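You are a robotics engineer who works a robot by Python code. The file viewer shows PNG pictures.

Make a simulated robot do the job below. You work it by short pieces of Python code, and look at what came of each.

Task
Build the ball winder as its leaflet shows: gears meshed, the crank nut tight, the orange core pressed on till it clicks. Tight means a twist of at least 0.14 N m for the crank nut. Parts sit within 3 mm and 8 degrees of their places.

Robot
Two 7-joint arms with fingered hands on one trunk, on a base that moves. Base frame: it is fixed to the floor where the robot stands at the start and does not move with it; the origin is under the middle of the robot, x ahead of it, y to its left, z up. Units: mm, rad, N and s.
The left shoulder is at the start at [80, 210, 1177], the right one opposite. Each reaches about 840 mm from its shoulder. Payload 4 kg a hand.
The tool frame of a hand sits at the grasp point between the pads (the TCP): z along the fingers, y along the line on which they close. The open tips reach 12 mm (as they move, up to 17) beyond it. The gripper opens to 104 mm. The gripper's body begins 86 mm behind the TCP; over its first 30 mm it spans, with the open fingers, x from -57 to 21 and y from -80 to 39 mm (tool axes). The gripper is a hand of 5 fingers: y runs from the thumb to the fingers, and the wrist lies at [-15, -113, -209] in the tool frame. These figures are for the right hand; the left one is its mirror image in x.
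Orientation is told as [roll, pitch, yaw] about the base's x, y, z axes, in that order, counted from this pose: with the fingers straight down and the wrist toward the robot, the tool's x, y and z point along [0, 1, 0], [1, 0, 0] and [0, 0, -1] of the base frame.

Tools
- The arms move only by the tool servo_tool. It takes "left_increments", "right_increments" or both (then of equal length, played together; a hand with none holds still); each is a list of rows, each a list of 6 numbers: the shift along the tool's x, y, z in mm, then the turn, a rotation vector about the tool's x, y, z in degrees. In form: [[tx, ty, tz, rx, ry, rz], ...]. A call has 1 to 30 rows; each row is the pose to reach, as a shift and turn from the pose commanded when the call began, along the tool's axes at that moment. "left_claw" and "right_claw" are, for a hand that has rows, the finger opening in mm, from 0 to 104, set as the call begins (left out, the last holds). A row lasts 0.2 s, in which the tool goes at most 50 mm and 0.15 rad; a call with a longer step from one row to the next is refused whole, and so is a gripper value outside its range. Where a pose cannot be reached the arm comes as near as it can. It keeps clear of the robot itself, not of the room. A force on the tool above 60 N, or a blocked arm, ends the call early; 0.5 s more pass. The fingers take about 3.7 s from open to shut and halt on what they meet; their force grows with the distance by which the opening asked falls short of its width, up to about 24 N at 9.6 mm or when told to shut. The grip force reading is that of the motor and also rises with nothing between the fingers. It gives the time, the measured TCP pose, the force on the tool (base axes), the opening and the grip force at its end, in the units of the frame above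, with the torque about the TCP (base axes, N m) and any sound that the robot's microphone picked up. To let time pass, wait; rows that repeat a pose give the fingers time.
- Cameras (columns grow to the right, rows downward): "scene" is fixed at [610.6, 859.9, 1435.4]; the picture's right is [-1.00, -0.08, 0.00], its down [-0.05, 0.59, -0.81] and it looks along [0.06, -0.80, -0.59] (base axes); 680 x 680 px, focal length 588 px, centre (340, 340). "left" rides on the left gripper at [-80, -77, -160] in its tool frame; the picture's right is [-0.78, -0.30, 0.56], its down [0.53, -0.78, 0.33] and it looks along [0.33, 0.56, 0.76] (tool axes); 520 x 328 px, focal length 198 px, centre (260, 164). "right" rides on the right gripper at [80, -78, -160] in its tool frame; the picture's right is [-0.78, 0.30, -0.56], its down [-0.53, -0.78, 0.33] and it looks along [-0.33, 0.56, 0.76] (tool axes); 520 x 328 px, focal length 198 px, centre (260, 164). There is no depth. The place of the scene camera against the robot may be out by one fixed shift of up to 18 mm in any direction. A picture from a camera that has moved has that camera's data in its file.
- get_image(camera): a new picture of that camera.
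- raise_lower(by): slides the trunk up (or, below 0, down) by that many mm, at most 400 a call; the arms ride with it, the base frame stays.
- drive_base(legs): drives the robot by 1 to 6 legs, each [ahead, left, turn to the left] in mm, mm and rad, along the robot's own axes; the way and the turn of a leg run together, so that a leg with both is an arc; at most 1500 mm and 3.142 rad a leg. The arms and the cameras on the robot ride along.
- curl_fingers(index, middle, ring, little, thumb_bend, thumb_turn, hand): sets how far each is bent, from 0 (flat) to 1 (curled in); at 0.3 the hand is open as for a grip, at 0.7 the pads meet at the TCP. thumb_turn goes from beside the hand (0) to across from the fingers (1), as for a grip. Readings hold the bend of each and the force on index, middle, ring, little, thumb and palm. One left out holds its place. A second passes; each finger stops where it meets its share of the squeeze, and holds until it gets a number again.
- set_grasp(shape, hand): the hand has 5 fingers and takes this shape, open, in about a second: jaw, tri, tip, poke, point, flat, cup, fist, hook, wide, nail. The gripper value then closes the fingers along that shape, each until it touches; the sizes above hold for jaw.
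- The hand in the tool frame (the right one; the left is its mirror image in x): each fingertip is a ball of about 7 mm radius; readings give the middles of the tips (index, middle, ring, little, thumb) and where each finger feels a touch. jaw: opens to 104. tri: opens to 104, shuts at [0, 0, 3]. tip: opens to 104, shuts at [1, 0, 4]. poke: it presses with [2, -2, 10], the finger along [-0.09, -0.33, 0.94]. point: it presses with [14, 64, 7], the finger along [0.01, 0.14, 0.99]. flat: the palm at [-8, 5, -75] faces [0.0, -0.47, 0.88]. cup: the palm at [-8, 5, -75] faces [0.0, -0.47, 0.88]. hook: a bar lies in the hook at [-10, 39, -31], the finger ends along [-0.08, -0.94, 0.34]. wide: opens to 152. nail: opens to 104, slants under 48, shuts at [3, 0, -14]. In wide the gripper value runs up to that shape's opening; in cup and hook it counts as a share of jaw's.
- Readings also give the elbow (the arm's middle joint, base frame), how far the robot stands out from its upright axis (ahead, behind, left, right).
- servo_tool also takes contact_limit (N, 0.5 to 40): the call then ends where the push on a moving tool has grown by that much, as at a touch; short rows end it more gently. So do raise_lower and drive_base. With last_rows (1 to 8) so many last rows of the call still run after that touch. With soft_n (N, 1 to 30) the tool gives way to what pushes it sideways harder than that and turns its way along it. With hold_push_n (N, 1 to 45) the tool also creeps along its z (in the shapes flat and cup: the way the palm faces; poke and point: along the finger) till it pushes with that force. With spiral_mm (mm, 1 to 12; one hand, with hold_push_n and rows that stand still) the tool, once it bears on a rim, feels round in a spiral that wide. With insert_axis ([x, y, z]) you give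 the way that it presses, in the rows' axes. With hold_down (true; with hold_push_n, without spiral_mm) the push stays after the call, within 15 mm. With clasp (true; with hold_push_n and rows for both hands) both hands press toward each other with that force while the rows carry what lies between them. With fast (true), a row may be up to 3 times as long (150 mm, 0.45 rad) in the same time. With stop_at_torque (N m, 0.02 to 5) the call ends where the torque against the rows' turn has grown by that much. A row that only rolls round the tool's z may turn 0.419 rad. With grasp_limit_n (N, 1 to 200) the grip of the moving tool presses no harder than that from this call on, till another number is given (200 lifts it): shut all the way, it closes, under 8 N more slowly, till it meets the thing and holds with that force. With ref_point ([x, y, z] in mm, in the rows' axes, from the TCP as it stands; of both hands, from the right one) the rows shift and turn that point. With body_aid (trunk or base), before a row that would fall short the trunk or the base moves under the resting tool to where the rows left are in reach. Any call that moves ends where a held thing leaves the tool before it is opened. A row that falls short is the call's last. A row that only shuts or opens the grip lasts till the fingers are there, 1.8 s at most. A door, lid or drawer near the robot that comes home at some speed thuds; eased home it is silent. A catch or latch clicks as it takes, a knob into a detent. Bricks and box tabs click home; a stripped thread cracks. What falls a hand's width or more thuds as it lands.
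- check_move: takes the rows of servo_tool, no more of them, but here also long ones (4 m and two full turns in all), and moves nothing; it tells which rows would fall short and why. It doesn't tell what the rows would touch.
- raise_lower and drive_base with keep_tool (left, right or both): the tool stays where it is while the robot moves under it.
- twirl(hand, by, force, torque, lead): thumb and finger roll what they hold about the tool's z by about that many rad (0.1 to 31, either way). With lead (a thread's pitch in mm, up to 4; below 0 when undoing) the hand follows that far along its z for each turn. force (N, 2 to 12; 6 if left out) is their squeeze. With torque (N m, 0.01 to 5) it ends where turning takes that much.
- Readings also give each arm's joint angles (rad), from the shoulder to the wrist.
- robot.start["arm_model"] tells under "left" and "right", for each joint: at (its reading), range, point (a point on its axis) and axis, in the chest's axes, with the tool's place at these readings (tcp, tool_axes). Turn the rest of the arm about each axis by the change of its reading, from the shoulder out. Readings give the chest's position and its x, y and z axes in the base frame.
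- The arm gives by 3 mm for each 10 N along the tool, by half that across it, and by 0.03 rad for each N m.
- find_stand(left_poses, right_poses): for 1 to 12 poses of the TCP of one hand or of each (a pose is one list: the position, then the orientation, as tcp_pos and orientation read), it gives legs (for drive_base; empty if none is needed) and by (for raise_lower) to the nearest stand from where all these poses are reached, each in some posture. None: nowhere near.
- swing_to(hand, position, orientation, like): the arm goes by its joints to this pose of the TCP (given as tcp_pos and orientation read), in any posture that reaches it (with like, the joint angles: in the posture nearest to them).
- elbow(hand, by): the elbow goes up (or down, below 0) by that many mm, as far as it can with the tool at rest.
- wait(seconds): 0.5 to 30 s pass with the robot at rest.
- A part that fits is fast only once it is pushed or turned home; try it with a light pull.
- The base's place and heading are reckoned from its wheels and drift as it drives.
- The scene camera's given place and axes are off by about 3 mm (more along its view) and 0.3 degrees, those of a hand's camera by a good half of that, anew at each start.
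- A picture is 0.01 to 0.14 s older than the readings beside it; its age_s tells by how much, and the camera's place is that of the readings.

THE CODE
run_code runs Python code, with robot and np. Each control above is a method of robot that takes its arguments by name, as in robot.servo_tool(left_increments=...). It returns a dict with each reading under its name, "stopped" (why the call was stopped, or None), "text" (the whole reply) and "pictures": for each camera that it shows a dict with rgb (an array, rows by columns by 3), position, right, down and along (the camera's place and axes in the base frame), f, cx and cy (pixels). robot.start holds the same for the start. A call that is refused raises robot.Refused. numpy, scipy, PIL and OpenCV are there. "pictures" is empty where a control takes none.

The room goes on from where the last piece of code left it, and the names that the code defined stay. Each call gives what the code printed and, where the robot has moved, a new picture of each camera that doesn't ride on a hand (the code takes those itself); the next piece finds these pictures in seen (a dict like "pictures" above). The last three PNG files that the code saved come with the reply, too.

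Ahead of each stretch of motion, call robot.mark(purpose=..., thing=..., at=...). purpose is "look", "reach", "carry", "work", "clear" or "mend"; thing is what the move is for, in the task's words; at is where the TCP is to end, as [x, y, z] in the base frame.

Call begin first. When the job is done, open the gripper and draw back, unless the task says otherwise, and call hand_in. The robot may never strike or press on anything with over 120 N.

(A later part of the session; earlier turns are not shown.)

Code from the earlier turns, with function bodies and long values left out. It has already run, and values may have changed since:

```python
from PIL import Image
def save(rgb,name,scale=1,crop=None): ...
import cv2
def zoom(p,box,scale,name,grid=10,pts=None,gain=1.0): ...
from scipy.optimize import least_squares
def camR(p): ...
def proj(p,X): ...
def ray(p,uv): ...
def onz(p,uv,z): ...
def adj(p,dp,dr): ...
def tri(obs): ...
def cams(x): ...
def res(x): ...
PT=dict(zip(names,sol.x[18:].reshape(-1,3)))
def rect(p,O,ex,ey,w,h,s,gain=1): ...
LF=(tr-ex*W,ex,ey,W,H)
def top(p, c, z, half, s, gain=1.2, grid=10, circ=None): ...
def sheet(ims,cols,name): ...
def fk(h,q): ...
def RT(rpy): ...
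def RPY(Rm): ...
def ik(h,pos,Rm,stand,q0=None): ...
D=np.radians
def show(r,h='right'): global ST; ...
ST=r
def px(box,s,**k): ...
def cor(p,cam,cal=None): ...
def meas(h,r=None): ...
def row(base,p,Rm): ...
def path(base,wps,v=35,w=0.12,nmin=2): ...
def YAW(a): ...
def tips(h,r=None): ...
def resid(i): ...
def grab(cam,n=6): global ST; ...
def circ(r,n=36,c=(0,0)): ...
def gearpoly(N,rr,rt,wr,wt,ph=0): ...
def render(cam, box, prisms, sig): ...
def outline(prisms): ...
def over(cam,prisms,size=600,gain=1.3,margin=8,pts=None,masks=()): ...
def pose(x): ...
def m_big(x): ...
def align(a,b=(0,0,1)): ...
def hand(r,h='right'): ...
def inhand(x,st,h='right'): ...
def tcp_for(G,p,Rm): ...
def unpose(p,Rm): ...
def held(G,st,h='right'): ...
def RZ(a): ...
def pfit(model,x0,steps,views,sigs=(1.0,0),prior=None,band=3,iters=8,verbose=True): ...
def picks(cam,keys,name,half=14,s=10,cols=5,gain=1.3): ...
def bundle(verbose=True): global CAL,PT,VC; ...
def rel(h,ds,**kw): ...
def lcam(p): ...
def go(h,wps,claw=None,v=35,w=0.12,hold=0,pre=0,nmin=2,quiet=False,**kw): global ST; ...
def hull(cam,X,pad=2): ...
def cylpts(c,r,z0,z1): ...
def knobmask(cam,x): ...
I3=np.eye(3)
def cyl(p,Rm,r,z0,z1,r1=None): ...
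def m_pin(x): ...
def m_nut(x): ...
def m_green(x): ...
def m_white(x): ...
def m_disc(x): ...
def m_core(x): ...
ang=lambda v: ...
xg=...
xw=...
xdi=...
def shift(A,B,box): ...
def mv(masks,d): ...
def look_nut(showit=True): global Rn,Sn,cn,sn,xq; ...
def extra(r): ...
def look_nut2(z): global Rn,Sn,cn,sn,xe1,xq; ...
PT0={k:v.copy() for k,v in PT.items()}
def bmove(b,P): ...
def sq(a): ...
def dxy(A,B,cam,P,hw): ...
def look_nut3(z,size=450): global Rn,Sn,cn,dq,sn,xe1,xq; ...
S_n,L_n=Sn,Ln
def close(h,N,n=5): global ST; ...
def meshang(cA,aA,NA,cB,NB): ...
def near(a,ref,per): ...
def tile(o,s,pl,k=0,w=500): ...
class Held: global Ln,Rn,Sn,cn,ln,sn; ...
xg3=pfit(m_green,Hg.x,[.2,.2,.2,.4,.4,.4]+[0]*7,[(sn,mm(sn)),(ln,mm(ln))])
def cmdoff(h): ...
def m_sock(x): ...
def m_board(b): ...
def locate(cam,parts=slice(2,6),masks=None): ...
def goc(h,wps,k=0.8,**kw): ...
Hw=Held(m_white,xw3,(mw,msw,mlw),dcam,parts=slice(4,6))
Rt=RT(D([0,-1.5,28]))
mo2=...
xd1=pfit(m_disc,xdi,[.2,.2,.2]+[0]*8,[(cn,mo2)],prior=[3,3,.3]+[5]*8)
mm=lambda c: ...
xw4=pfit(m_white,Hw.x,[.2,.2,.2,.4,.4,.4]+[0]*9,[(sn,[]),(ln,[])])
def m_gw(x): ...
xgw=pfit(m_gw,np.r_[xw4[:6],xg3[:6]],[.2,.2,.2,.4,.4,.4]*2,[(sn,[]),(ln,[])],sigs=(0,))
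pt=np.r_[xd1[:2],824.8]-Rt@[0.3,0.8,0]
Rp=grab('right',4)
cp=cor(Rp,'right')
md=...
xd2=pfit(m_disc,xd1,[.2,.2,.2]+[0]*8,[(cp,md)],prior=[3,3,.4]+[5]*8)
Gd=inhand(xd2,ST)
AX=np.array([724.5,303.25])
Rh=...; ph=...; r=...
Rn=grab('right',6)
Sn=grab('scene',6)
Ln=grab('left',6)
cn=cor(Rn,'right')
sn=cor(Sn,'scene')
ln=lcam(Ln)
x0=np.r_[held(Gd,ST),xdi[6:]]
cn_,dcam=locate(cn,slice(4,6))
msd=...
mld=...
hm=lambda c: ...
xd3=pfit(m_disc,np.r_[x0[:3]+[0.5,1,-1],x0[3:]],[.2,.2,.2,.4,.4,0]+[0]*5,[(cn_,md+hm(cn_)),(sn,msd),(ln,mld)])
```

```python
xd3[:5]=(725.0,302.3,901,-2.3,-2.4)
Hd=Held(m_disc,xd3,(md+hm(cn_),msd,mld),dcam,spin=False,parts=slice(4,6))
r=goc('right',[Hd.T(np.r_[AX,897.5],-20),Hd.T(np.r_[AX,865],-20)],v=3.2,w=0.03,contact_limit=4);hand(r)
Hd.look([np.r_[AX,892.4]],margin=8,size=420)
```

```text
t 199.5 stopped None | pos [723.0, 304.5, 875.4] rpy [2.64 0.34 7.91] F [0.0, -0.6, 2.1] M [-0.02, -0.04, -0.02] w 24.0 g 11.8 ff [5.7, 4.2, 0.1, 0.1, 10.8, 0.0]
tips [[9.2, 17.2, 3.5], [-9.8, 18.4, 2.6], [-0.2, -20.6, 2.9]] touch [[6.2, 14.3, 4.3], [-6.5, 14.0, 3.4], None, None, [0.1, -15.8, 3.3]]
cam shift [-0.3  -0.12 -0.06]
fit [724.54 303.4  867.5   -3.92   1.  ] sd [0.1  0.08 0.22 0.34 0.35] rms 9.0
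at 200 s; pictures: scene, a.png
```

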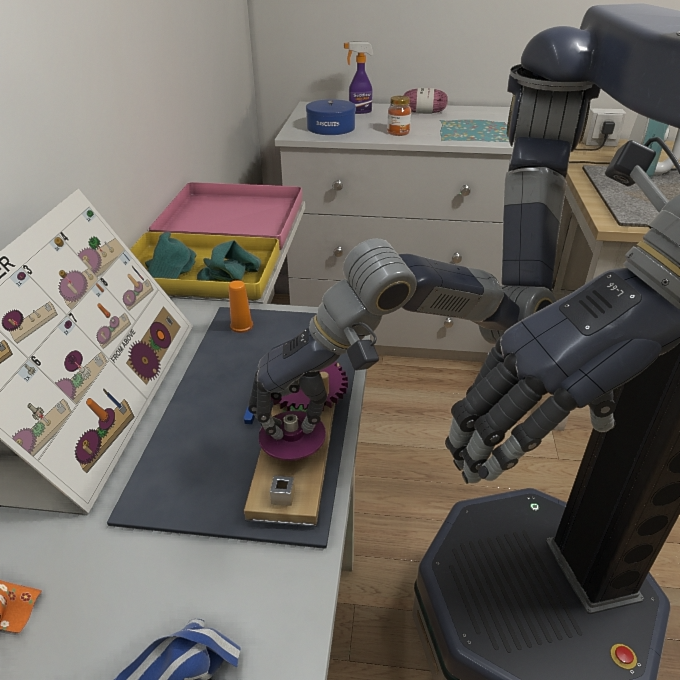

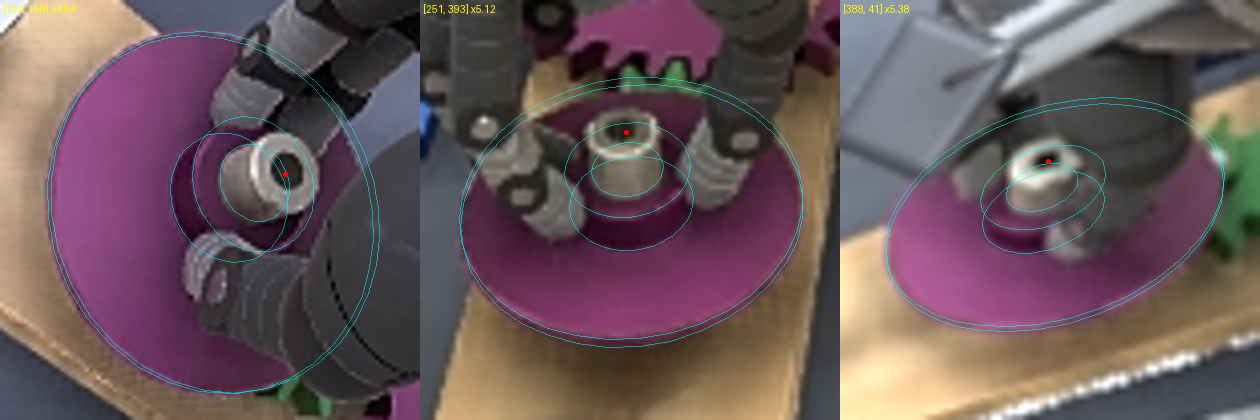

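```python
R_leaf=Rp
robot.mark(purpose='work',thing='purple disc',at=[723,304.5,874.5])
r=robot.servo_tool(right_increments=[[0]*6]*4,hold_push_n=6);show(r)
ph,Rh=meas('right')
Rt=RT(D([0,0,15]));pt=np.r_[PT['core'][:2]+(0.5,0),877]-Rt@[0,0.5,0]
robot.mark(purpose='reach',thing='orange core',at=list(pt))
r=goc('right',[(ph+[0,0,32],Rh),(ph+[35,-35,54],YAW(10)),(pt+[-15,35,64],Rt),(pt+[0,0,42],Rt)],claw=44,pre=1,v=26);hand(r)
Rn=grab('right',6);Sn=grab('scene',8);Ln=grab('left',6);cn=cor(Rn,'right');sn=cor(Sn,'scene');ln=lcam(Ln)
S_d,L_d=Sn,Ln
def m_ds(x):
    return m_disc(np.r_[x[:6],xdi[6:]])[:2]+[cyl(np.r_[AX,0],I3,8.94,x[2]+13,x[6]),cyl(np.r_[AX,0],I3,4.15,x[6],x[6])]
mm=lambda c:[hull(c,cylpts(PT['w2']+[0,-8,0],26,850,856),0)]
xd4=pfit(m_ds,np.r_[AX,866,0,0,0,892.4],[.2,.2,.2,.4,.4,0,.2],[(sn,[]),(ln,[])])
xco=np.r_[PT['core'][:2],811,0,0,0,20.5,3.5,18.3,89,14]
sheet([over(cn,m_core(xco),450,margin=15,gain=1.1),over(sn,m_ds(xd4),450,margin=10,gain=1.4),over(ln,m_ds(xd4),450,margin=10,gain=1.1)],3,'a.png')
im=Image.fromarray(rect(cor(R_leaf,'right'),LF[0]+[0,-4,-3]+LF[2]*195,LF[1],LF[2],215,100,7,1.15));im.save('b.png')
```

```text
t 200.6 stopped None | pos [723.3, 304.1, 875.3] rpy [2.69 0.11 7.91] F [-1.1, -0.9, 4.5] M [-0.03, -0.01, -0.01] w 24.5 g 11.8 ff [5.6, 4.6, 0.0, 0.0, 12.7, 0.1]
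t 206.0 stopped None | pos [867.0, -15.9, 917.8] rpy [ 0.    0.74 15.01] F [0.1, 0.3, 0.1] M [0.01, 0.0, -0.02] w 43.5 g 0.1 ff [0.1, 0.0, 0.1, 0.0, 0.1, 0.0]
tips [[8.5, 29.5, 3.9], [-9.0, 28.4, 4.3], [-0.1, -30.0, 3.3]] touch None
fit [725.05 303.74 864.72  -0.26  -0.54   0.   892.1 ] sd [0.07 0.11 0.12 0.12 0.16 0.04] rms 8.3
at 206 s; pictures: scene, a.png, b.png
```

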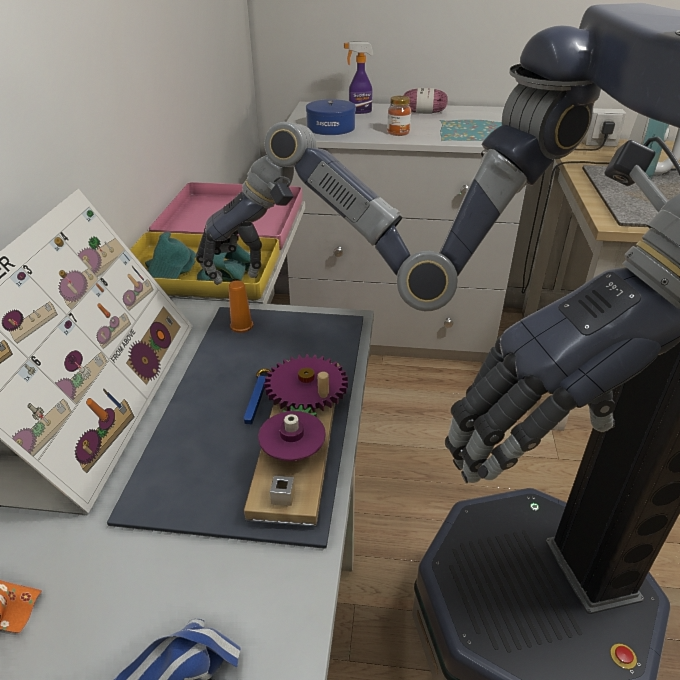

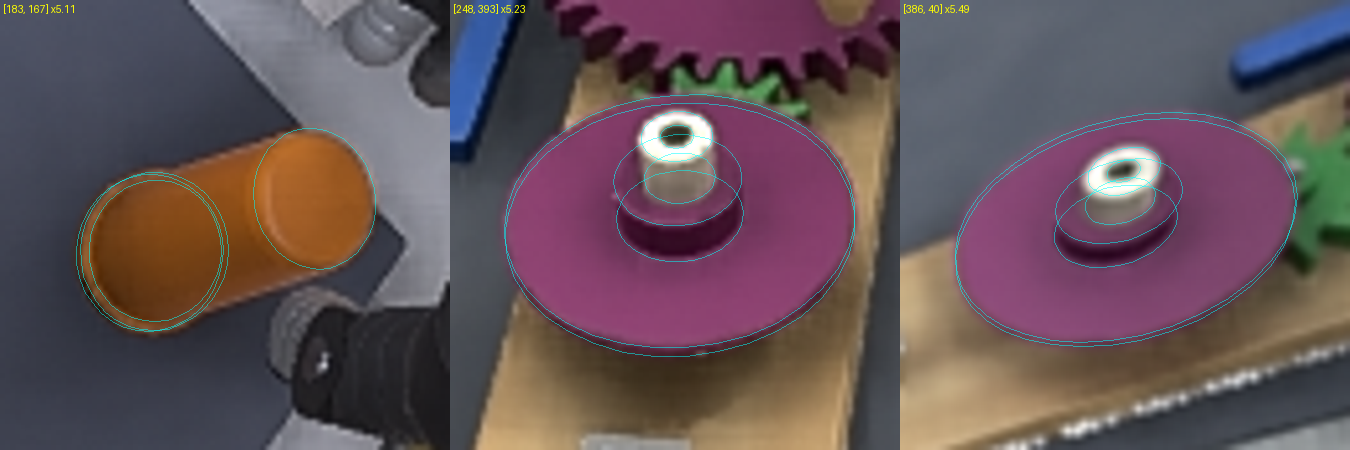

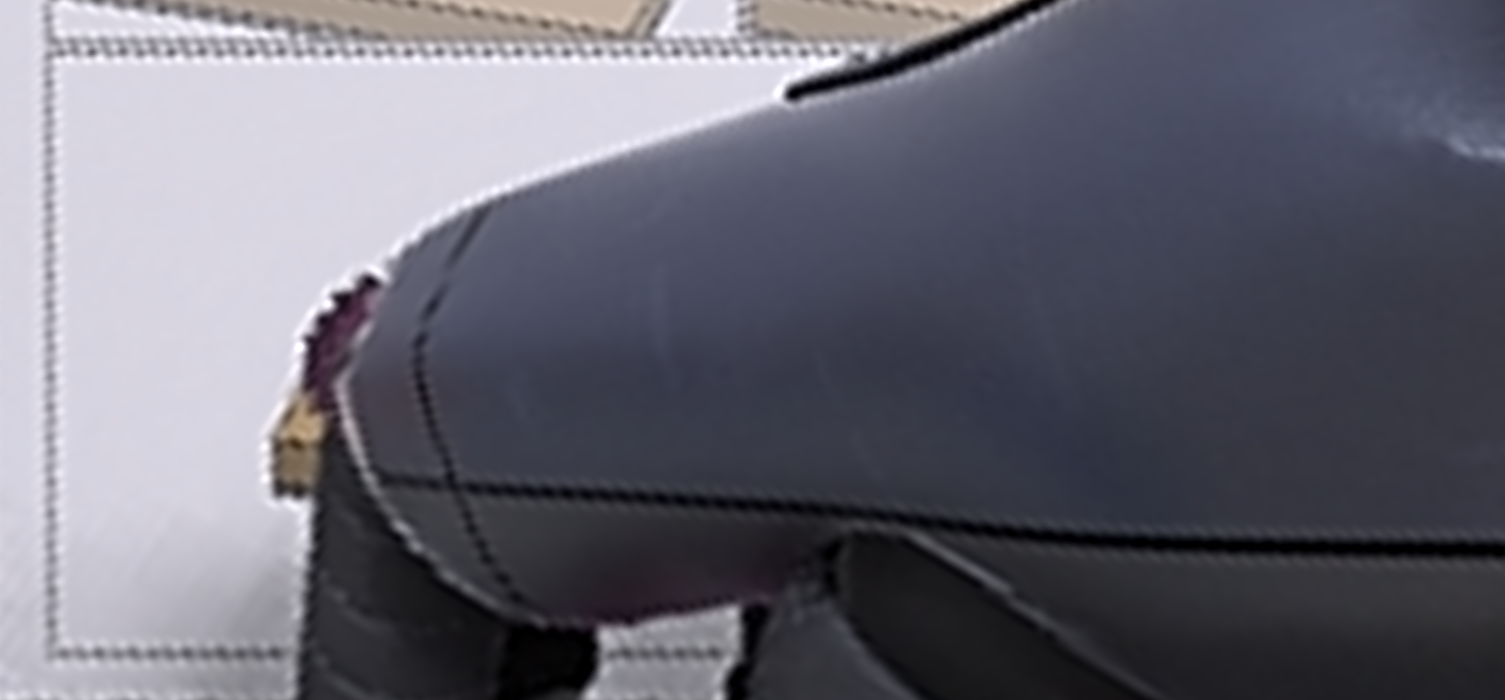

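```python
LI=rect(VC[6],LF[0]+[0,-4,-3]+LF[2]*195+LF[1]*30,LF[1],LF[2],160,100,9,1.15);Image.fromarray(LI).save('b.png')
mo3=[[(247,165),(262,140),(300,125),(330,200),(290,262),(243,250),(235,235),(238,224),(258,222),(272,200),(262,188),(250,182)]]
c5=adj(VC[5],[1.9,0.1,0],[0,0,0]);c3=adj(VC[3],[1.9,0.1,0],[0,0,0])
def orange(p):
    q=dict(p);a=np.asarray(p['rgb'],float);v=np.clip((a[...,0]-a[...,1]),0,48)*3;q['rgb']=np.stack([v,v,v],-1);return q
xc1=pfit(m_core,xco,[.2,.2,0,0,0,0,.2,0,.2,.2,.2],[(orange(cn),mo3),(orange(sn),[]),(orange(c5),[]),(orange(c3),[])],sigs=(0,))
xc2=pfit(m_core,xc1,[.2,.2]+[0]*9,[(orange(cn),mo3)],sigs=(0,))
sheet([over(c,m_core(xc1),400,margin=8,gain=1.1) for c in(cn,sn,c5)],3,'a.png')
```

```text
fit [866.63 -16.36 811.     0.     0.     0.    21.57   3.5   19.35  87.98  14.29] sd [0.03 0.03 0.04 0.04 0.07 0.03] rms 8.1
fit [866.32 -15.96] sd [0.03 0.03] rms 7.6
at 206 s; pictures: b.png, a.png
```

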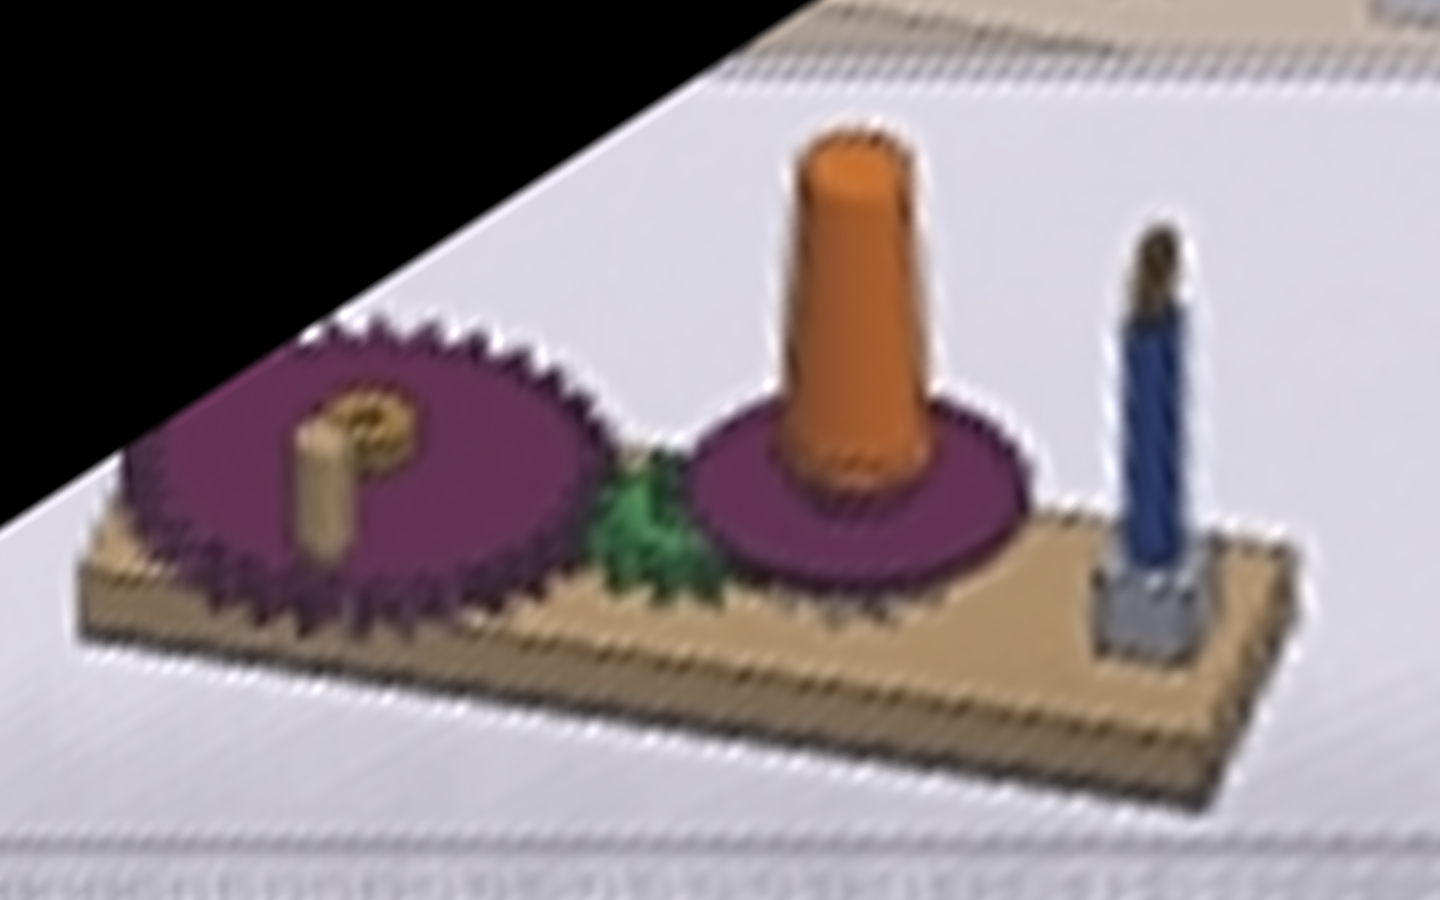

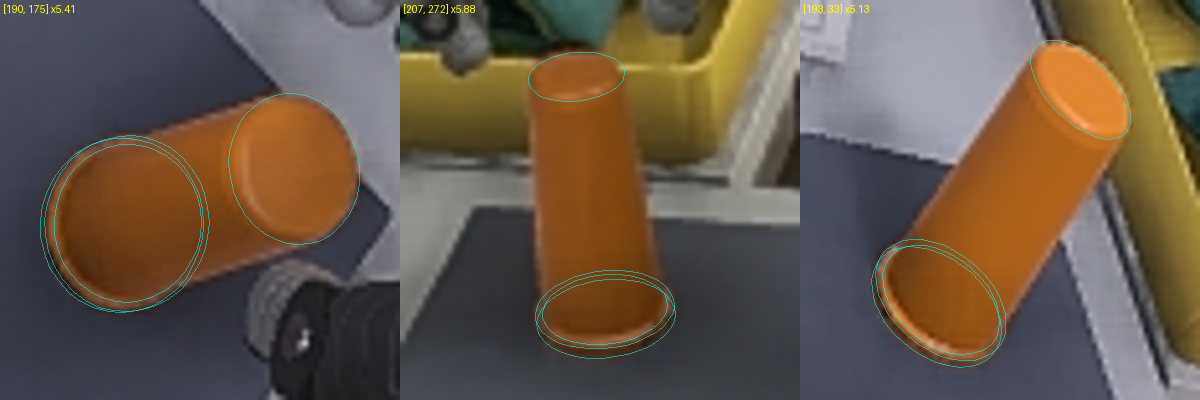

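```python
Rt=RT(D([0,-1.5,15]));pt=np.r_[xc2[:2],872]-Rt@[-0.2,0.6,0]
r=goc('right',[(pt,Rt)],v=14,claw=41);print(pt)
r=close('right',16,6)
Rp=grab('right',4);cp=cor(Rp,'right')
mc=[[(244,176),(262,145),(300,125),(300,175),(276,178),(262,183),(250,189)],[(238,225),(240,214),(250,210),(262,213),(276,207),(285,185),(330,200),(290,262),(248,246)]]
xc3=pfit(m_core,xc2,[.2,.2,0,.4,.4]+[0]*6,[(orange(cp),mc)],sigs=(1,0))
Gc=inhand(xc3,ST);print(Gc[0])
AX=np.array([724.6,303.35])
if min(r['right_finger forces'][i] for i in(0,1,4))>0.8:
    T=tcp_for(Gc,np.r_[AX,899],RZ(-5));ph,Rh=meas('right')
    wps=[(ph+[0,2,35],Rh),(ph+[-25,70,95],Rh),(T[0]+[30,-60,14],T[1]),T]
    ck=robot.check_move(right_increments=path((ph,Rh),wps,v=26))['text'];print(ck.split('\n')[0])
    if ck.startswith('every'):
        robot.mark(purpose='carry',thing='orange core',at=list(T[0]-[0,0,21]))
        r=goc('right',wps,v=26);hand(r);print(r['right_joint angles'])
Rn=grab('right',6);Sn=grab('scene',6);Ln=grab('left',6);cn=cor(Rn,'right');sn=cor(Sn,'scene');ln=lcam(Ln)
x0=np.r_[held(Gc,ST),xc1[6:]];print(x0[:6])
sheet([over(c,m_core(x0),500,margin=16,gain=1.2,pts=[np.r_[AX,892.2]],masks=m) for c,m in((cn,mc),(sn,[]),(ln,[]))],3,'a.png')
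```

```text
t 207.4 stopped None | pos [867.6, -15.5, 872.1] rpy [ 0.11 -1.72 14.95] F [-0.4, 0.1, -0.4] M [-0.05, 0.02, 0.02] w 41.0 g 0.0 ff [0.1, 0.1, 0.0, 0.1, 0.1, 0.1]
[865.69 -15.92 871.98]
t 209.8 stopped None | pos [867.6, -15.8, 872.4] rpy [ 0.11 -1.72 14.84] F [-0.9, -0.1, 0.8] M [0.01, 0.02, 0.02] w 23.5 g 16.0 ff [8.9, 6.2, 0.1, 0.1, 14.8, 0.0]
tips [[9.1, 18.4, 4.8], [-9.1, 17.7, 3.9], [0.0, -21.1, 3.0]] touch [[6.8, 13.0, 3.4], [-7.4, 12.7, 4.3], None, None, [-0.7, -16.2, 3.1]]
fit [865.99 -16.2  811.     0.83   0.54] sd [0.05 0.05 0.08 0.07] rms 8.0
[-0.1  -3.5  61.32]
every row is in reach
t 214.6 stopped None | pos [723.3, 304.3, 959.2] rpy [-0.86 -2.35 10.31] F [-0.3, -0.4, -0.5] M [0.01, 0.01, 0.01] w 23.3 g 15.6 ff [8.3, 7.3, 0.1, 0.0, 15.4, 0.0]
tips [[9.5, 18.0, 4.2], [-9.2, 18.0, 3.3], [-1.4, -20.7, 2.6]] touch [[6.4, 12.7, 3.5], [-7.4, 13.6, 4.6], None, None, [-1.1, -15.5, 2.8]]
[-0.998, 0.85, 0.471, 1.508, -0.77, -1.625, 0.372]
[722.51 303.12 897.79   0.03  -0.33  -4.56]
at 215 s; pictures: scene, a.png
```

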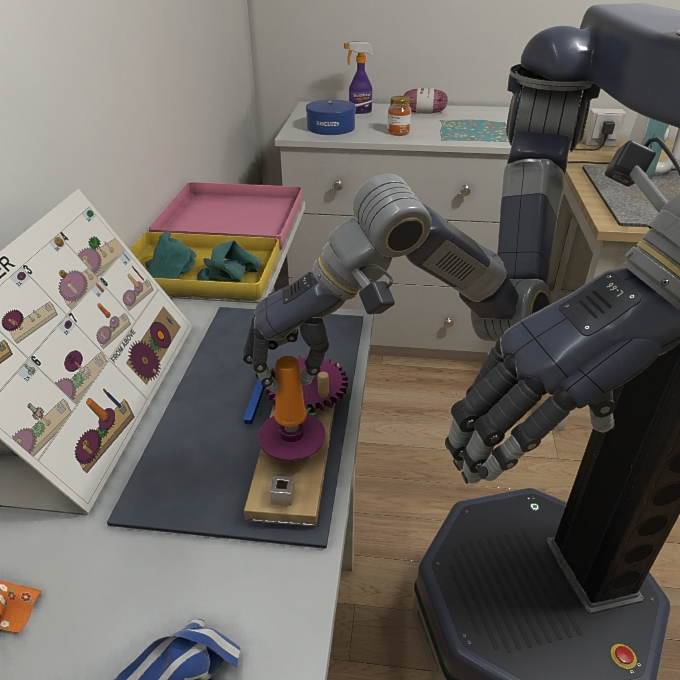

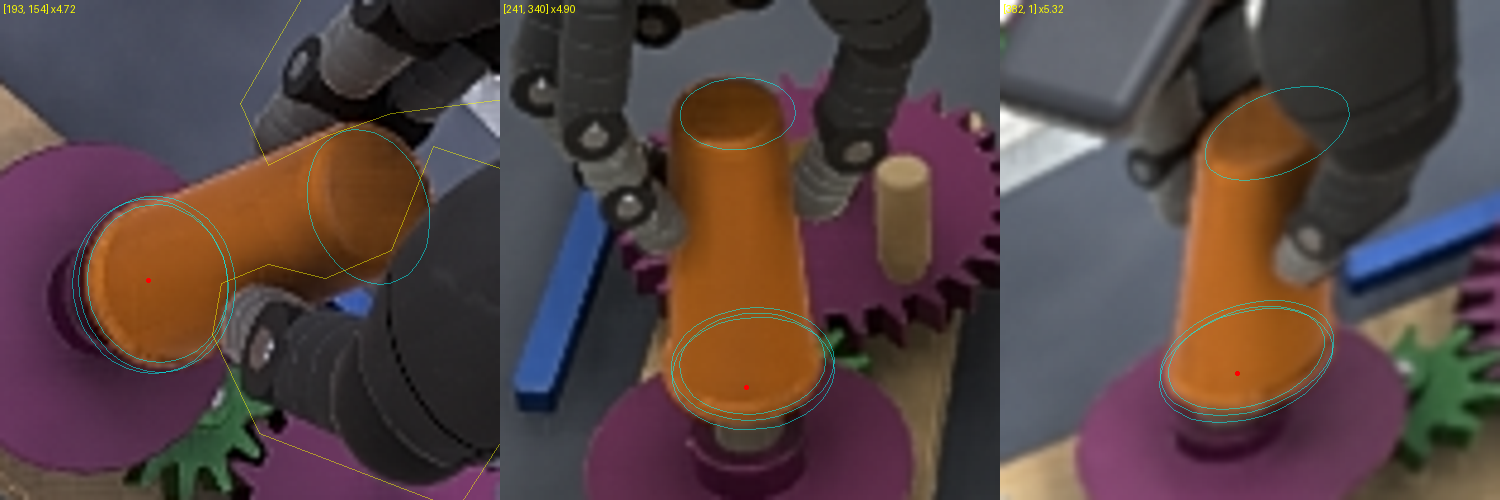

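```python
def orange(p):
    q=dict(p);a=np.asarray(p['rgb'],float);v=np.clip((a[...,0]-2.2*a[...,2]+20),0,80)*2;q['rgb']=np.stack([v,v,v],-1);return q
cn_,dcam=locate(cn,slice(4,6))
msc=[tile((241,340),4.9,[(600,150),(670,175),(692,225),(682,252),(640,262)],1),tile((241,340),4.9,[(790,165),(860,150),(850,225),(795,228)],1)]
mlc=[tile((382,1),5.32,[(1250,60),(1420,60),(1400,240),(1335,290),(1280,290),(1270,260),(1305,170),(1305,155),(1262,105)],2)]
xc4=pfit(m_core,np.r_[x0[:3]+[2,0,1],x0[3:6],20.5,3.5,18.8,88,14.3],[.2,.2,.2,.3,.3,0,.2,0,.2,.2,.2],[(orange(cn_),mc),(orange(sn),msc),(orange(ln),mlc)])
pfit(m_core,xc4,[.2,.2,.2,.3,.3]+[0]*6,[(orange(sn),msc),(orange(ln),mlc)],sigs=(0,))
pfit(m_core,xc4,[.2,.2,.2,.3,.3]+[0]*6,[(orange(cn_),mc),(orange(sn),msc)],sigs=(0,))
sheet([over(c,m_core(xc4),420,margin=10,gain=1.2,pts=[np.r_[AX,892.2]]) for c in(cn_,sn,ln)],3,'a.png')
```

```text
cam shift [0.54 0.06 0.2 ]
fit [725.77 300.35 894.86  -2.    -0.7   -4.56  20.71   3.5   18.44  91.    12.35] sd [0.04 0.06 0.09 0.08 0.05 0.04 0.04 0.14 0.05] rms 9.7
fit [725.89 299.94 894.55  -2.14  -0.8 ] sd [0.04 0.08 0.07 0.07 0.04] rms 9.9
fit [725.71 300.48 895.02  -2.05  -0.66] sd [0.04 0.05 0.06 0.06 0.04] rms 10.4
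at 215 s; pictures: a.png
```

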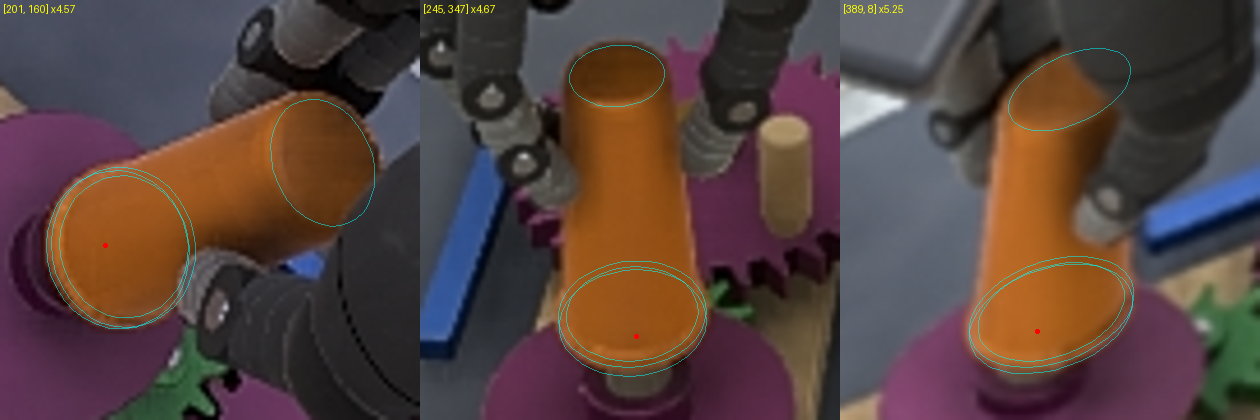

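```python
from scipy.ndimage import map_coordinates
from scipy.spatial import ConvexHull
def core_pts(x,n=72):
    p,Rm=pose(x);rl,rb,H_,rt=x[6],x[8],x[9],x[10]
    lip=np.vstack([np.c_[circ(rl-2+2*np.cos(a),n),np.full(n,2+2*np.sin(a))] for a in D([-90,-60,-30,0,30,60])])
    body=np.vstack([np.c_[circ(rb,n),np.full(n,4)]]+[np.c_[circ(rt-2+2*np.cos(a),n),np.full(n,H_-2+2*np.sin(a))] for a in D([0,30,60,90])])
    return [p+q@Rm.T for q in(lip,body)]
def sdist(cam,bodies,uv):
    out=[]
    for B in bodies:
        e=ConvexHull(proj(cam,B)).equations;out.append((uv@e[:,:2].T+e[:,2]).max(1))
    return np.min(out,0)
def edges(cam,bodies,masks,rng=3.0):
    I=np.asarray(cam['rgb'],float);E=[]
    for B in bodies:
        uv=proj(cam,B);h=uv[ConvexHull(uv).vertices];h=np.vstack([h,h[:1]]);s=np.r_[0,np.cumsum(np.linalg.norm(np.diff(h,axis=0),axis=1))]
        t=np.arange(0,s[-1],1.0);P=np.c_[np.interp(t,s,h[:,0]),np.interp(t,s,h[:,1])];T_=np.roll(P,-1,0)-np.roll(P,1,0);N=np.c_[T_[:,1],-T_[:,0]];N/=np.linalg.norm(N,axis=1)[:,None]
        ok=sdist(cam,bodies,P)>-0.1
        for p,n in zip(P[ok],N[ok]):
            if any(cv2.pointPolygonTest(np.float32(m),(float(p[0]),float(p[1])),True)>-1.5 for m in masks): continue
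            if not(4<p[0]<I.shape[1]-4 and 4<p[1]<I.shape[0]-4): continue
            u=np.arange(-rng,rng+.01,.25);q=p+u[:,None]*n-.5
            c=np.stack([map_coordinates(I[...,k],[q[:,1],q[:,0]],order=1) for k in range(3)],-1)
            d=c[:4].mean(0)-c[-4:].mean(0);d=d-0.6*d.mean()
            if np.linalg.norm(d)<15: continue
            g=np.clip(-np.diff(c@d),0,None)**3
            if g.sum()>0:E.append(p+n*((u[1:]-.125)@g/g.sum()))
    return np.array(E)
def sfit(fn,x0,free,views,it=4,verbose=True,prior=None):
    x=np.array(x0,float);free=list(free)
    for i in range(it):
        Es=[edges(c,fn(x),m,4 if i==0 else 2.5) for c,m in views]
        def f(v):
            y=x.copy();y[free]=v;B=fn(y)
            return np.concatenate([sdist(c,B,E) for (c,m),E in zip(views,Es)]+([((y-x0)/prior)[free]*.5] if prior is not None else []))
        s=least_squares(f,x[free],loss='cauchy',f_scale=0.4 if i else 1.5,diff_step=None);x[free]=s.x
    if verbose: print('sfit',x,'mad',np.median(abs(s.fun)).round(2),[len(E) for E in Es])
    return x
xc5=sfit(core_pts,np.r_[864.7,-16.2,811,0,0,0,21,3.5,19,89.5,14.2],[0,1,2,6,8,9,10],[(VC[0],[]),(VC[1],[]),(VC[3],[]),(VC[5],[])])
vs=[(cn_,mc),(sn,msc),(ln,mlc)]
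xc6=sfit(core_pts,np.r_[725.5,302,897,-1.5,-.7,-4.56,xc5[6:]],range(5),vs)
sfit(core_pts,xc6,[0,1,2,3,4,6,8,9,10],vs)
for i in range(3): sfit(core_pts,xc6,range(5),vs[:i]+vs[i+1:])
sheet([over(c,m_core(xc6),420,margin=10,gain=1.2,pts=[np.r_[AX,892.2]]) for c in(cn_,sn,ln)],3,'a.png')
```

```text
sfit [864.91 -16.92 812.16   0.     0.     0.    21.29   3.5   19.17  88.05  13.85] mad 0.15 [131, 87, 103, 168]
sfit [724.88 301.61 898.63  -1.42   0.14  -4.56  21.29   3.5   19.17  88.05  13.85] mad 0.25 [100, 142, 108]
sfit [725.61 300.82 896.96  -2.12  -0.61  -4.56  21.44   3.5   19.6   90.61  13.82] mad 0.14 [100, 144, 109]
sfit [725.17 301.56 898.34  -1.46  -0.19  -4.56  21.29   3.5   19.17  88.05  13.85] mad 0.28 [142, 106]
sfit [725.06 301.23 897.08  -1.2    1.51  -4.56  21.29   3.5   19.17  88.05  13.85] mad 0.15 [100, 108]
sfit [725.03 301.88 898.54  -0.92  -0.01  -4.56  21.29   3.5   19.17  88.05  13.85] mad 0.25 [101, 142]
at 215 s; pictures: a.png
```

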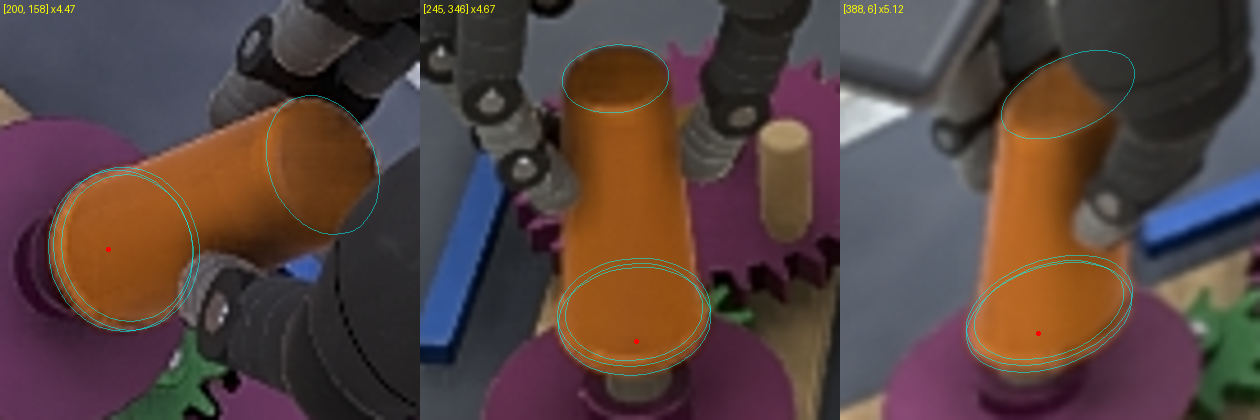

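```python
xc6[6:]=(21.4,3.5,19.5,90,13.85);xc6=sfit(core_pts,xc6,range(5),vs)
Hc=Held(m_core,xc6,(mc,msc,mlc),dcam,spin=False,parts=slice(4,6))
def look_core():
    global cn,sn,ln,Rn,Sn,Ln
    s=Hc;Rn=grab('right',6);Sn=grab('scene',6);Ln=grab('left',6);sn=cor(Sn,'scene');ln=lcam(Ln)
    cn,s.d=locate(cor(Rn,'right'),s.parts,s.lm)
    x0=np.r_[held(s.G,ST,s.h),s.x[6:]];x0[:3]+=s.d
    vs=[(cn,s.masks[0])]+[(c,mv(m,proj(c,x0[:3])-proj(c,s.xm[:3]))) for c,m in zip((sn,ln),s.masks[1:])]
    s.x=sfit(core_pts,x0,range(5),vs);s.setG()
    sheet([over(c,m_core(s.x),420,margin=12,gain=1.2,pts=[np.r_[AX,877.7]]) for c in(cn,sn,ln)],3,'a.png')
r=goc('right',[Hc.T(np.r_[AX,894.5],-4.5),Hc.T(np.r_[AX,878],-4.5)],v=2,w=0.02,contact_limit=4);hand(r);extra(r)
look_core()
```

```text
sfit [725.47 301.01 897.29  -1.92  -0.45  -4.56  21.4    3.5   19.5   90.    13.85] mad 0.14 [100, 145, 109]
t 217.1 stopped None | pos [723.6, 304.7, 940.3] rpy [ 1.09 -2.01  9.91] F [-0.6, -0.1, -0.7] M [0.02, -0.01, -0.02] w 23.3 g 16.4 ff [8.5, 7.3, 0.1, 0.1, 15.3, 0.1]
tips [[9.5, 18.0, 4.2], [-9.2, 18.0, 3.3], [0.0, -20.6, 2.6]] touch [[7.9, 13.3, 4.8], [-8.3, 13.0, 3.7], None, None, [-1.4, -16.0, 3.7]]
["right joints allow a turn about the tool's z of: [1.745, -2.967]"]
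cam shift [-0.21 -0.23  0.17]
sfit [724.34 303.57 879.05  -0.6   -0.42  -4.88  21.4    3.5   19.5   90.    13.85] mad 0.16 [100, 138, 104]
at 217 s; pictures: scene, a.png
```

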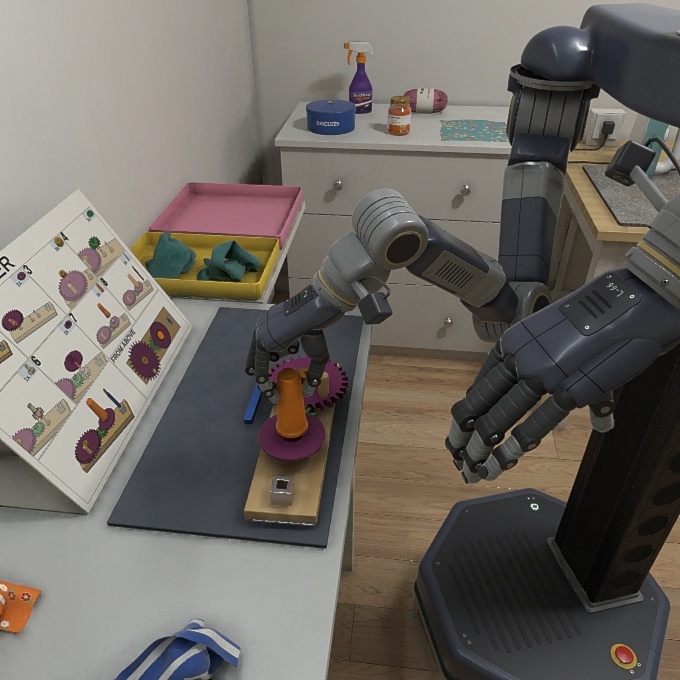

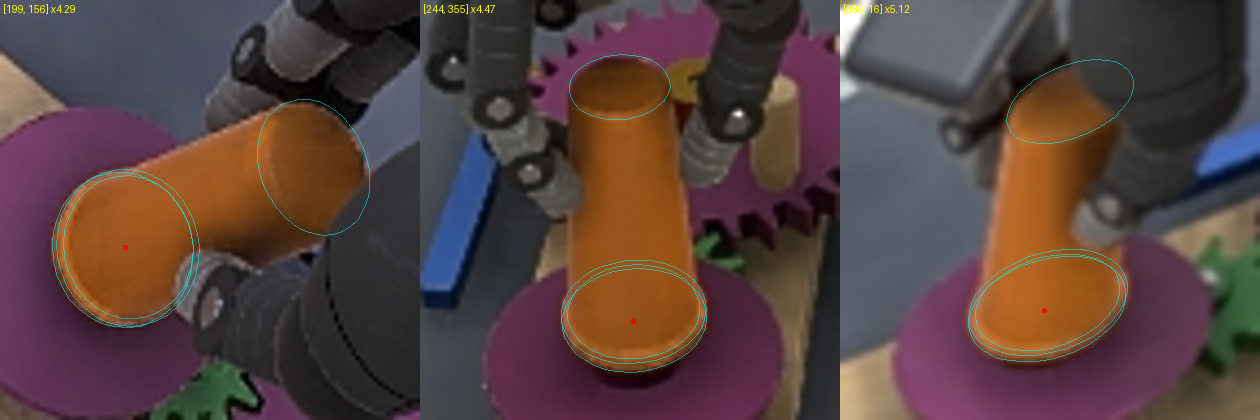

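```python
robot.mark(purpose='work',thing='orange core',at=[723.6,304.7,937])
ph,Rh=meas('right')
r=goc('right',[(ph+[0,0,-12],Rh)],k=0,v=1.2,contact_limit=18,grasp_limit_n=22);hand(r);extra(r)
print([k for k in r if not k.startswith(('left_','right_'))])
look_core()
```

```text
t 220.1 stopped stopped in row 12 (right hand): the force on the tool changed by as much as was asked; the commanded pose now lies on the row's line, as far along as the tool got | pos [723.3, 303.9, 939.2] rpy [ 1.43 -2.35  9.8 ] F [0.7, -0.3, 3.0] M [0.0, 0.04, 0.01] w 20.9 g 22.0 ff [11.8, 9.8, 0.0, 0.0, 20.5, 0.0]
heard: snap
tips [[9.5, 18.0, 4.2], [-9.6, 17.7, 3.5], [0.0, -20.6, 2.6]] touch [[6.7, 13.3, 3.8], [-9.2, 12.3, 3.0], None, None, [-0.8, -16.4, 3.5]]
["right joints allow a turn about the tool's z of: [1.745, -2.967]", 'heard: snap', "stopped in row 12 (right hand): the force on the tool changed by as much as was asked; the commanded pose now lies on the row's line, as far along as the tool got"]
['stopped', 'text', 't', "right joints allow a turn about the tool's z of", 'trunk travel left (down, up)', 'robot x, y, heading', 'stands out', 'chest position', 'chest axes', 'heard', 'stopped in row 12 (right hand)', 'pictures']
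cam shift [-0.76  0.1  -0.  ]
sfit [724.9  303.27 877.96  -0.9   -0.38  -4.99  21.4    3.5   19.5   90.    13.85] mad 0.16 [98, 139, 103]
at 220 s; pictures: scene, a.png
```

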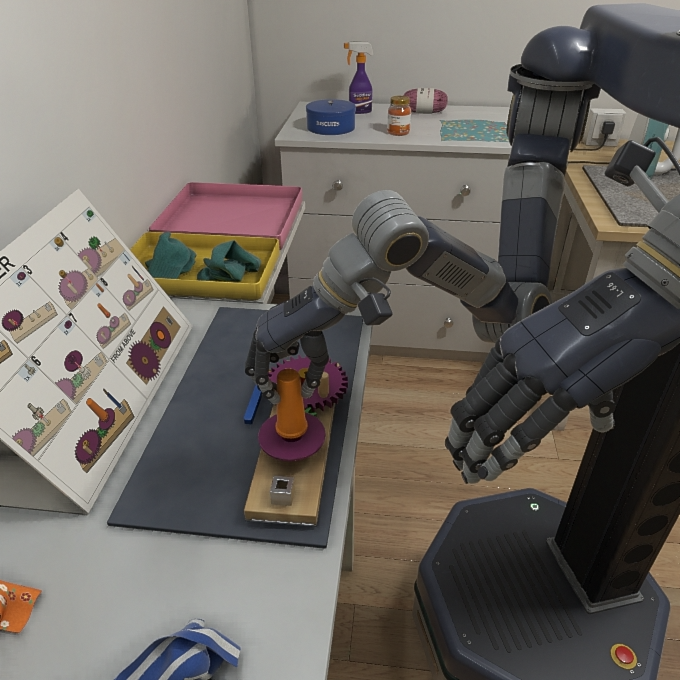

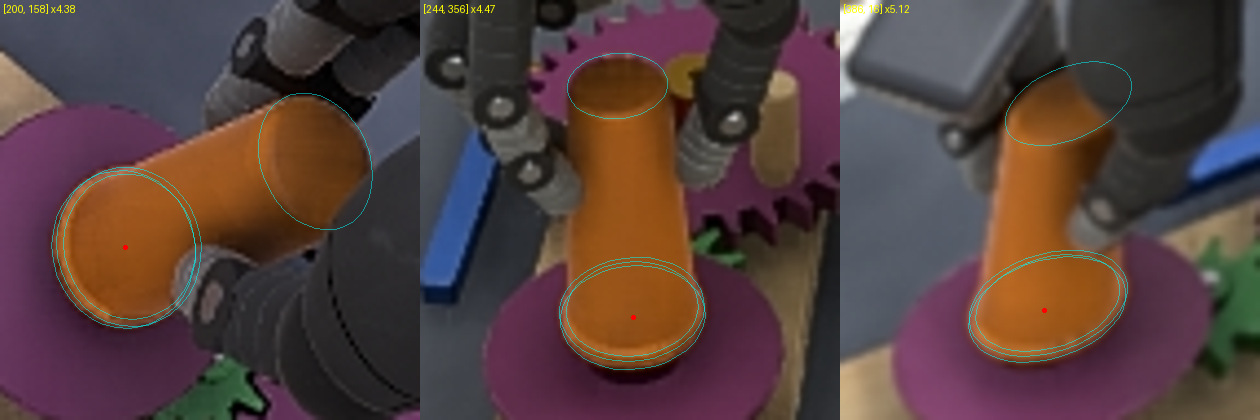

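```python
S_a,L_a=Sn,Ln
ph0,Rh=meas('right')
r=go('right',[(ph0+[0,0,2.8],Rh)],v=1.2,contact_limit=7);extra(r)
look_core()
print('disc px shift scene',shift(S_a,Sn,(258,443,326,464)),'left',shift(L_a,Ln,(392,80,440,106)))
print('core px shift scene',shift(S_a,Sn,(274,420,310,441)))
```

```text
t 221.5 stopped None | pos [722.9, 305.2, 941.8] rpy [ 0.92 -2.12  9.91] F [-0.2, -0.1, -1.0] M [0.01, 0.02, -0.01] w 21.1 g 21.8 ff [11.3, 9.1, 0.0, 0.0, 19.9, 0.1]
["right joints allow a turn about the tool's z of: [1.745, -2.967]"]
cam shift [-0.29  0.35  0.02]
sfit [724.79 302.73 878.96  -1.09  -0.98  -4.89  21.4    3.5   19.5   90.    13.85] mad 0.17 [99, 139, 105]
disc px shift scene (0.904, array([ 0.5 , -0.63], dtype=float32)) left (0.922, array([ 0.4 , -0.42], dtype=float32))
core px shift scene (0.97, array([ 0.37, -0.72], dtype=float32))
at 221 s; pictures: scene, a.png
```

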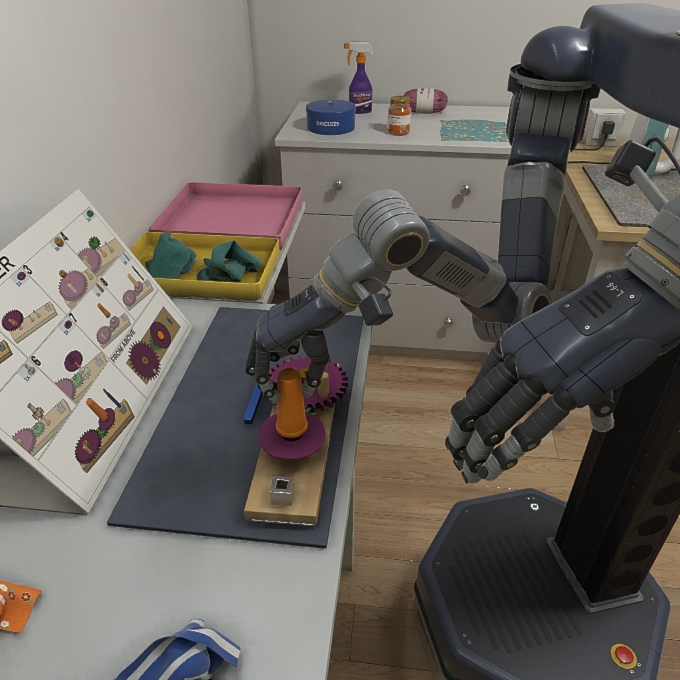

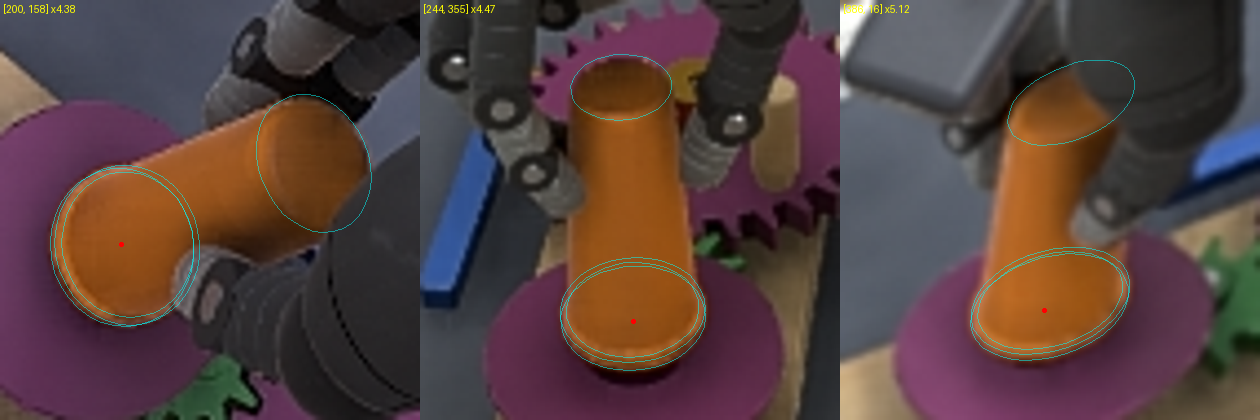

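```python
ph,Rh=meas('right')
r=go('right',[(ph+[0.2,-0.6,-3.0],Rh)],v=1.5,contact_limit=6);extra(r)
ph,Rh=meas('right')
ring=PT0['ring']+[1.9,0.2,0]
Rt=RT(D([0,-10,20]));th=np.array([0,-41,3.]);pt=np.r_[ring[:2],819]-Rt@th
robot.mark(purpose='reach',thing='yarn guide',at=list(pt))
r=goc('right',[(ph+[0,0,48],Rh),(ph+[25,-55,58],RT(D([0,-4,12]))),(pt+[-8,25,85],Rt),(pt+[0,0,24],Rt)],claw=70,pre=2,v=24);hand(r);extra(r)
Rn=grab('right',6);Sn=grab('scene',8);Ln=grab('left',6);cn=cor(Rn,'right');sn=cor(Sn,'scene');ln=lcam(Ln)
S_c,L_c=Sn,Ln
xc7=sfit(core_pts,np.r_[AX,878,0,0,0,Hc.x[6:]],range(5),[(sn,[]),(ln,[])])
print('disc px shift scene',shift(S_d,Sn,(258,443,326,464)),'left',shift(L_d,Ln,(392,80,440,106)),'board',shift(S_n,Sn,(240,475,330,530)))
mr=[cyl(ring,I3,13,0,0),cyl(ring,I3,9,0,0)]
sheet([over(c,mr,500,margin=35,gain=1.5,pts=tips('right')[[4]]) for c in(cn,sn)],2,'a.png')
```

```text
t 222.6 stopped None | pos [723.5, 303.6, 939.5] rpy [ 1.03 -2.35  9.74] F [0.4, 0.7, 2.4] M [-0.01, 0.0, -0.01] w 21.1 g 22.3 ff [11.9, 9.4, 0.0, 0.0, 20.2, 0.0]
["right joints allow a turn about the tool's z of: [1.745, -2.967]"]
t 227.6 stopped None | pos [835.7, 139.1, 853.2] rpy [ 0.34 -9.74 20.  ] F [-0.6, 0.6, -0.7] M [0.03, 0.01, 0.0] w 71.1 g 0.1 ff [0.0, 0.0, 0.0, 0.0, 0.0, 0.1]
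tips [[8.9, 41.6, 5.4], [-9.2, 42.0, 4.1], [0.5, -43.0, 2.7]] touch None
["right joints allow a turn about the tool's z of: [2.967, -3.142]"]
sfit [725.39 302.79 878.03   0.03  -0.02   0.    21.4    3.5   19.5   90.    13.85] mad 0.19 [177, 155]
disc px shift scene (0.914, array([-0.14, -0.07], dtype=float32)) left (0.771, array([0.2 , 1.27], dtype=float32)) board (0.97, array([-0.14,  0.04], dtype=float32))
at 228 s; pictures: scene, a.png
```

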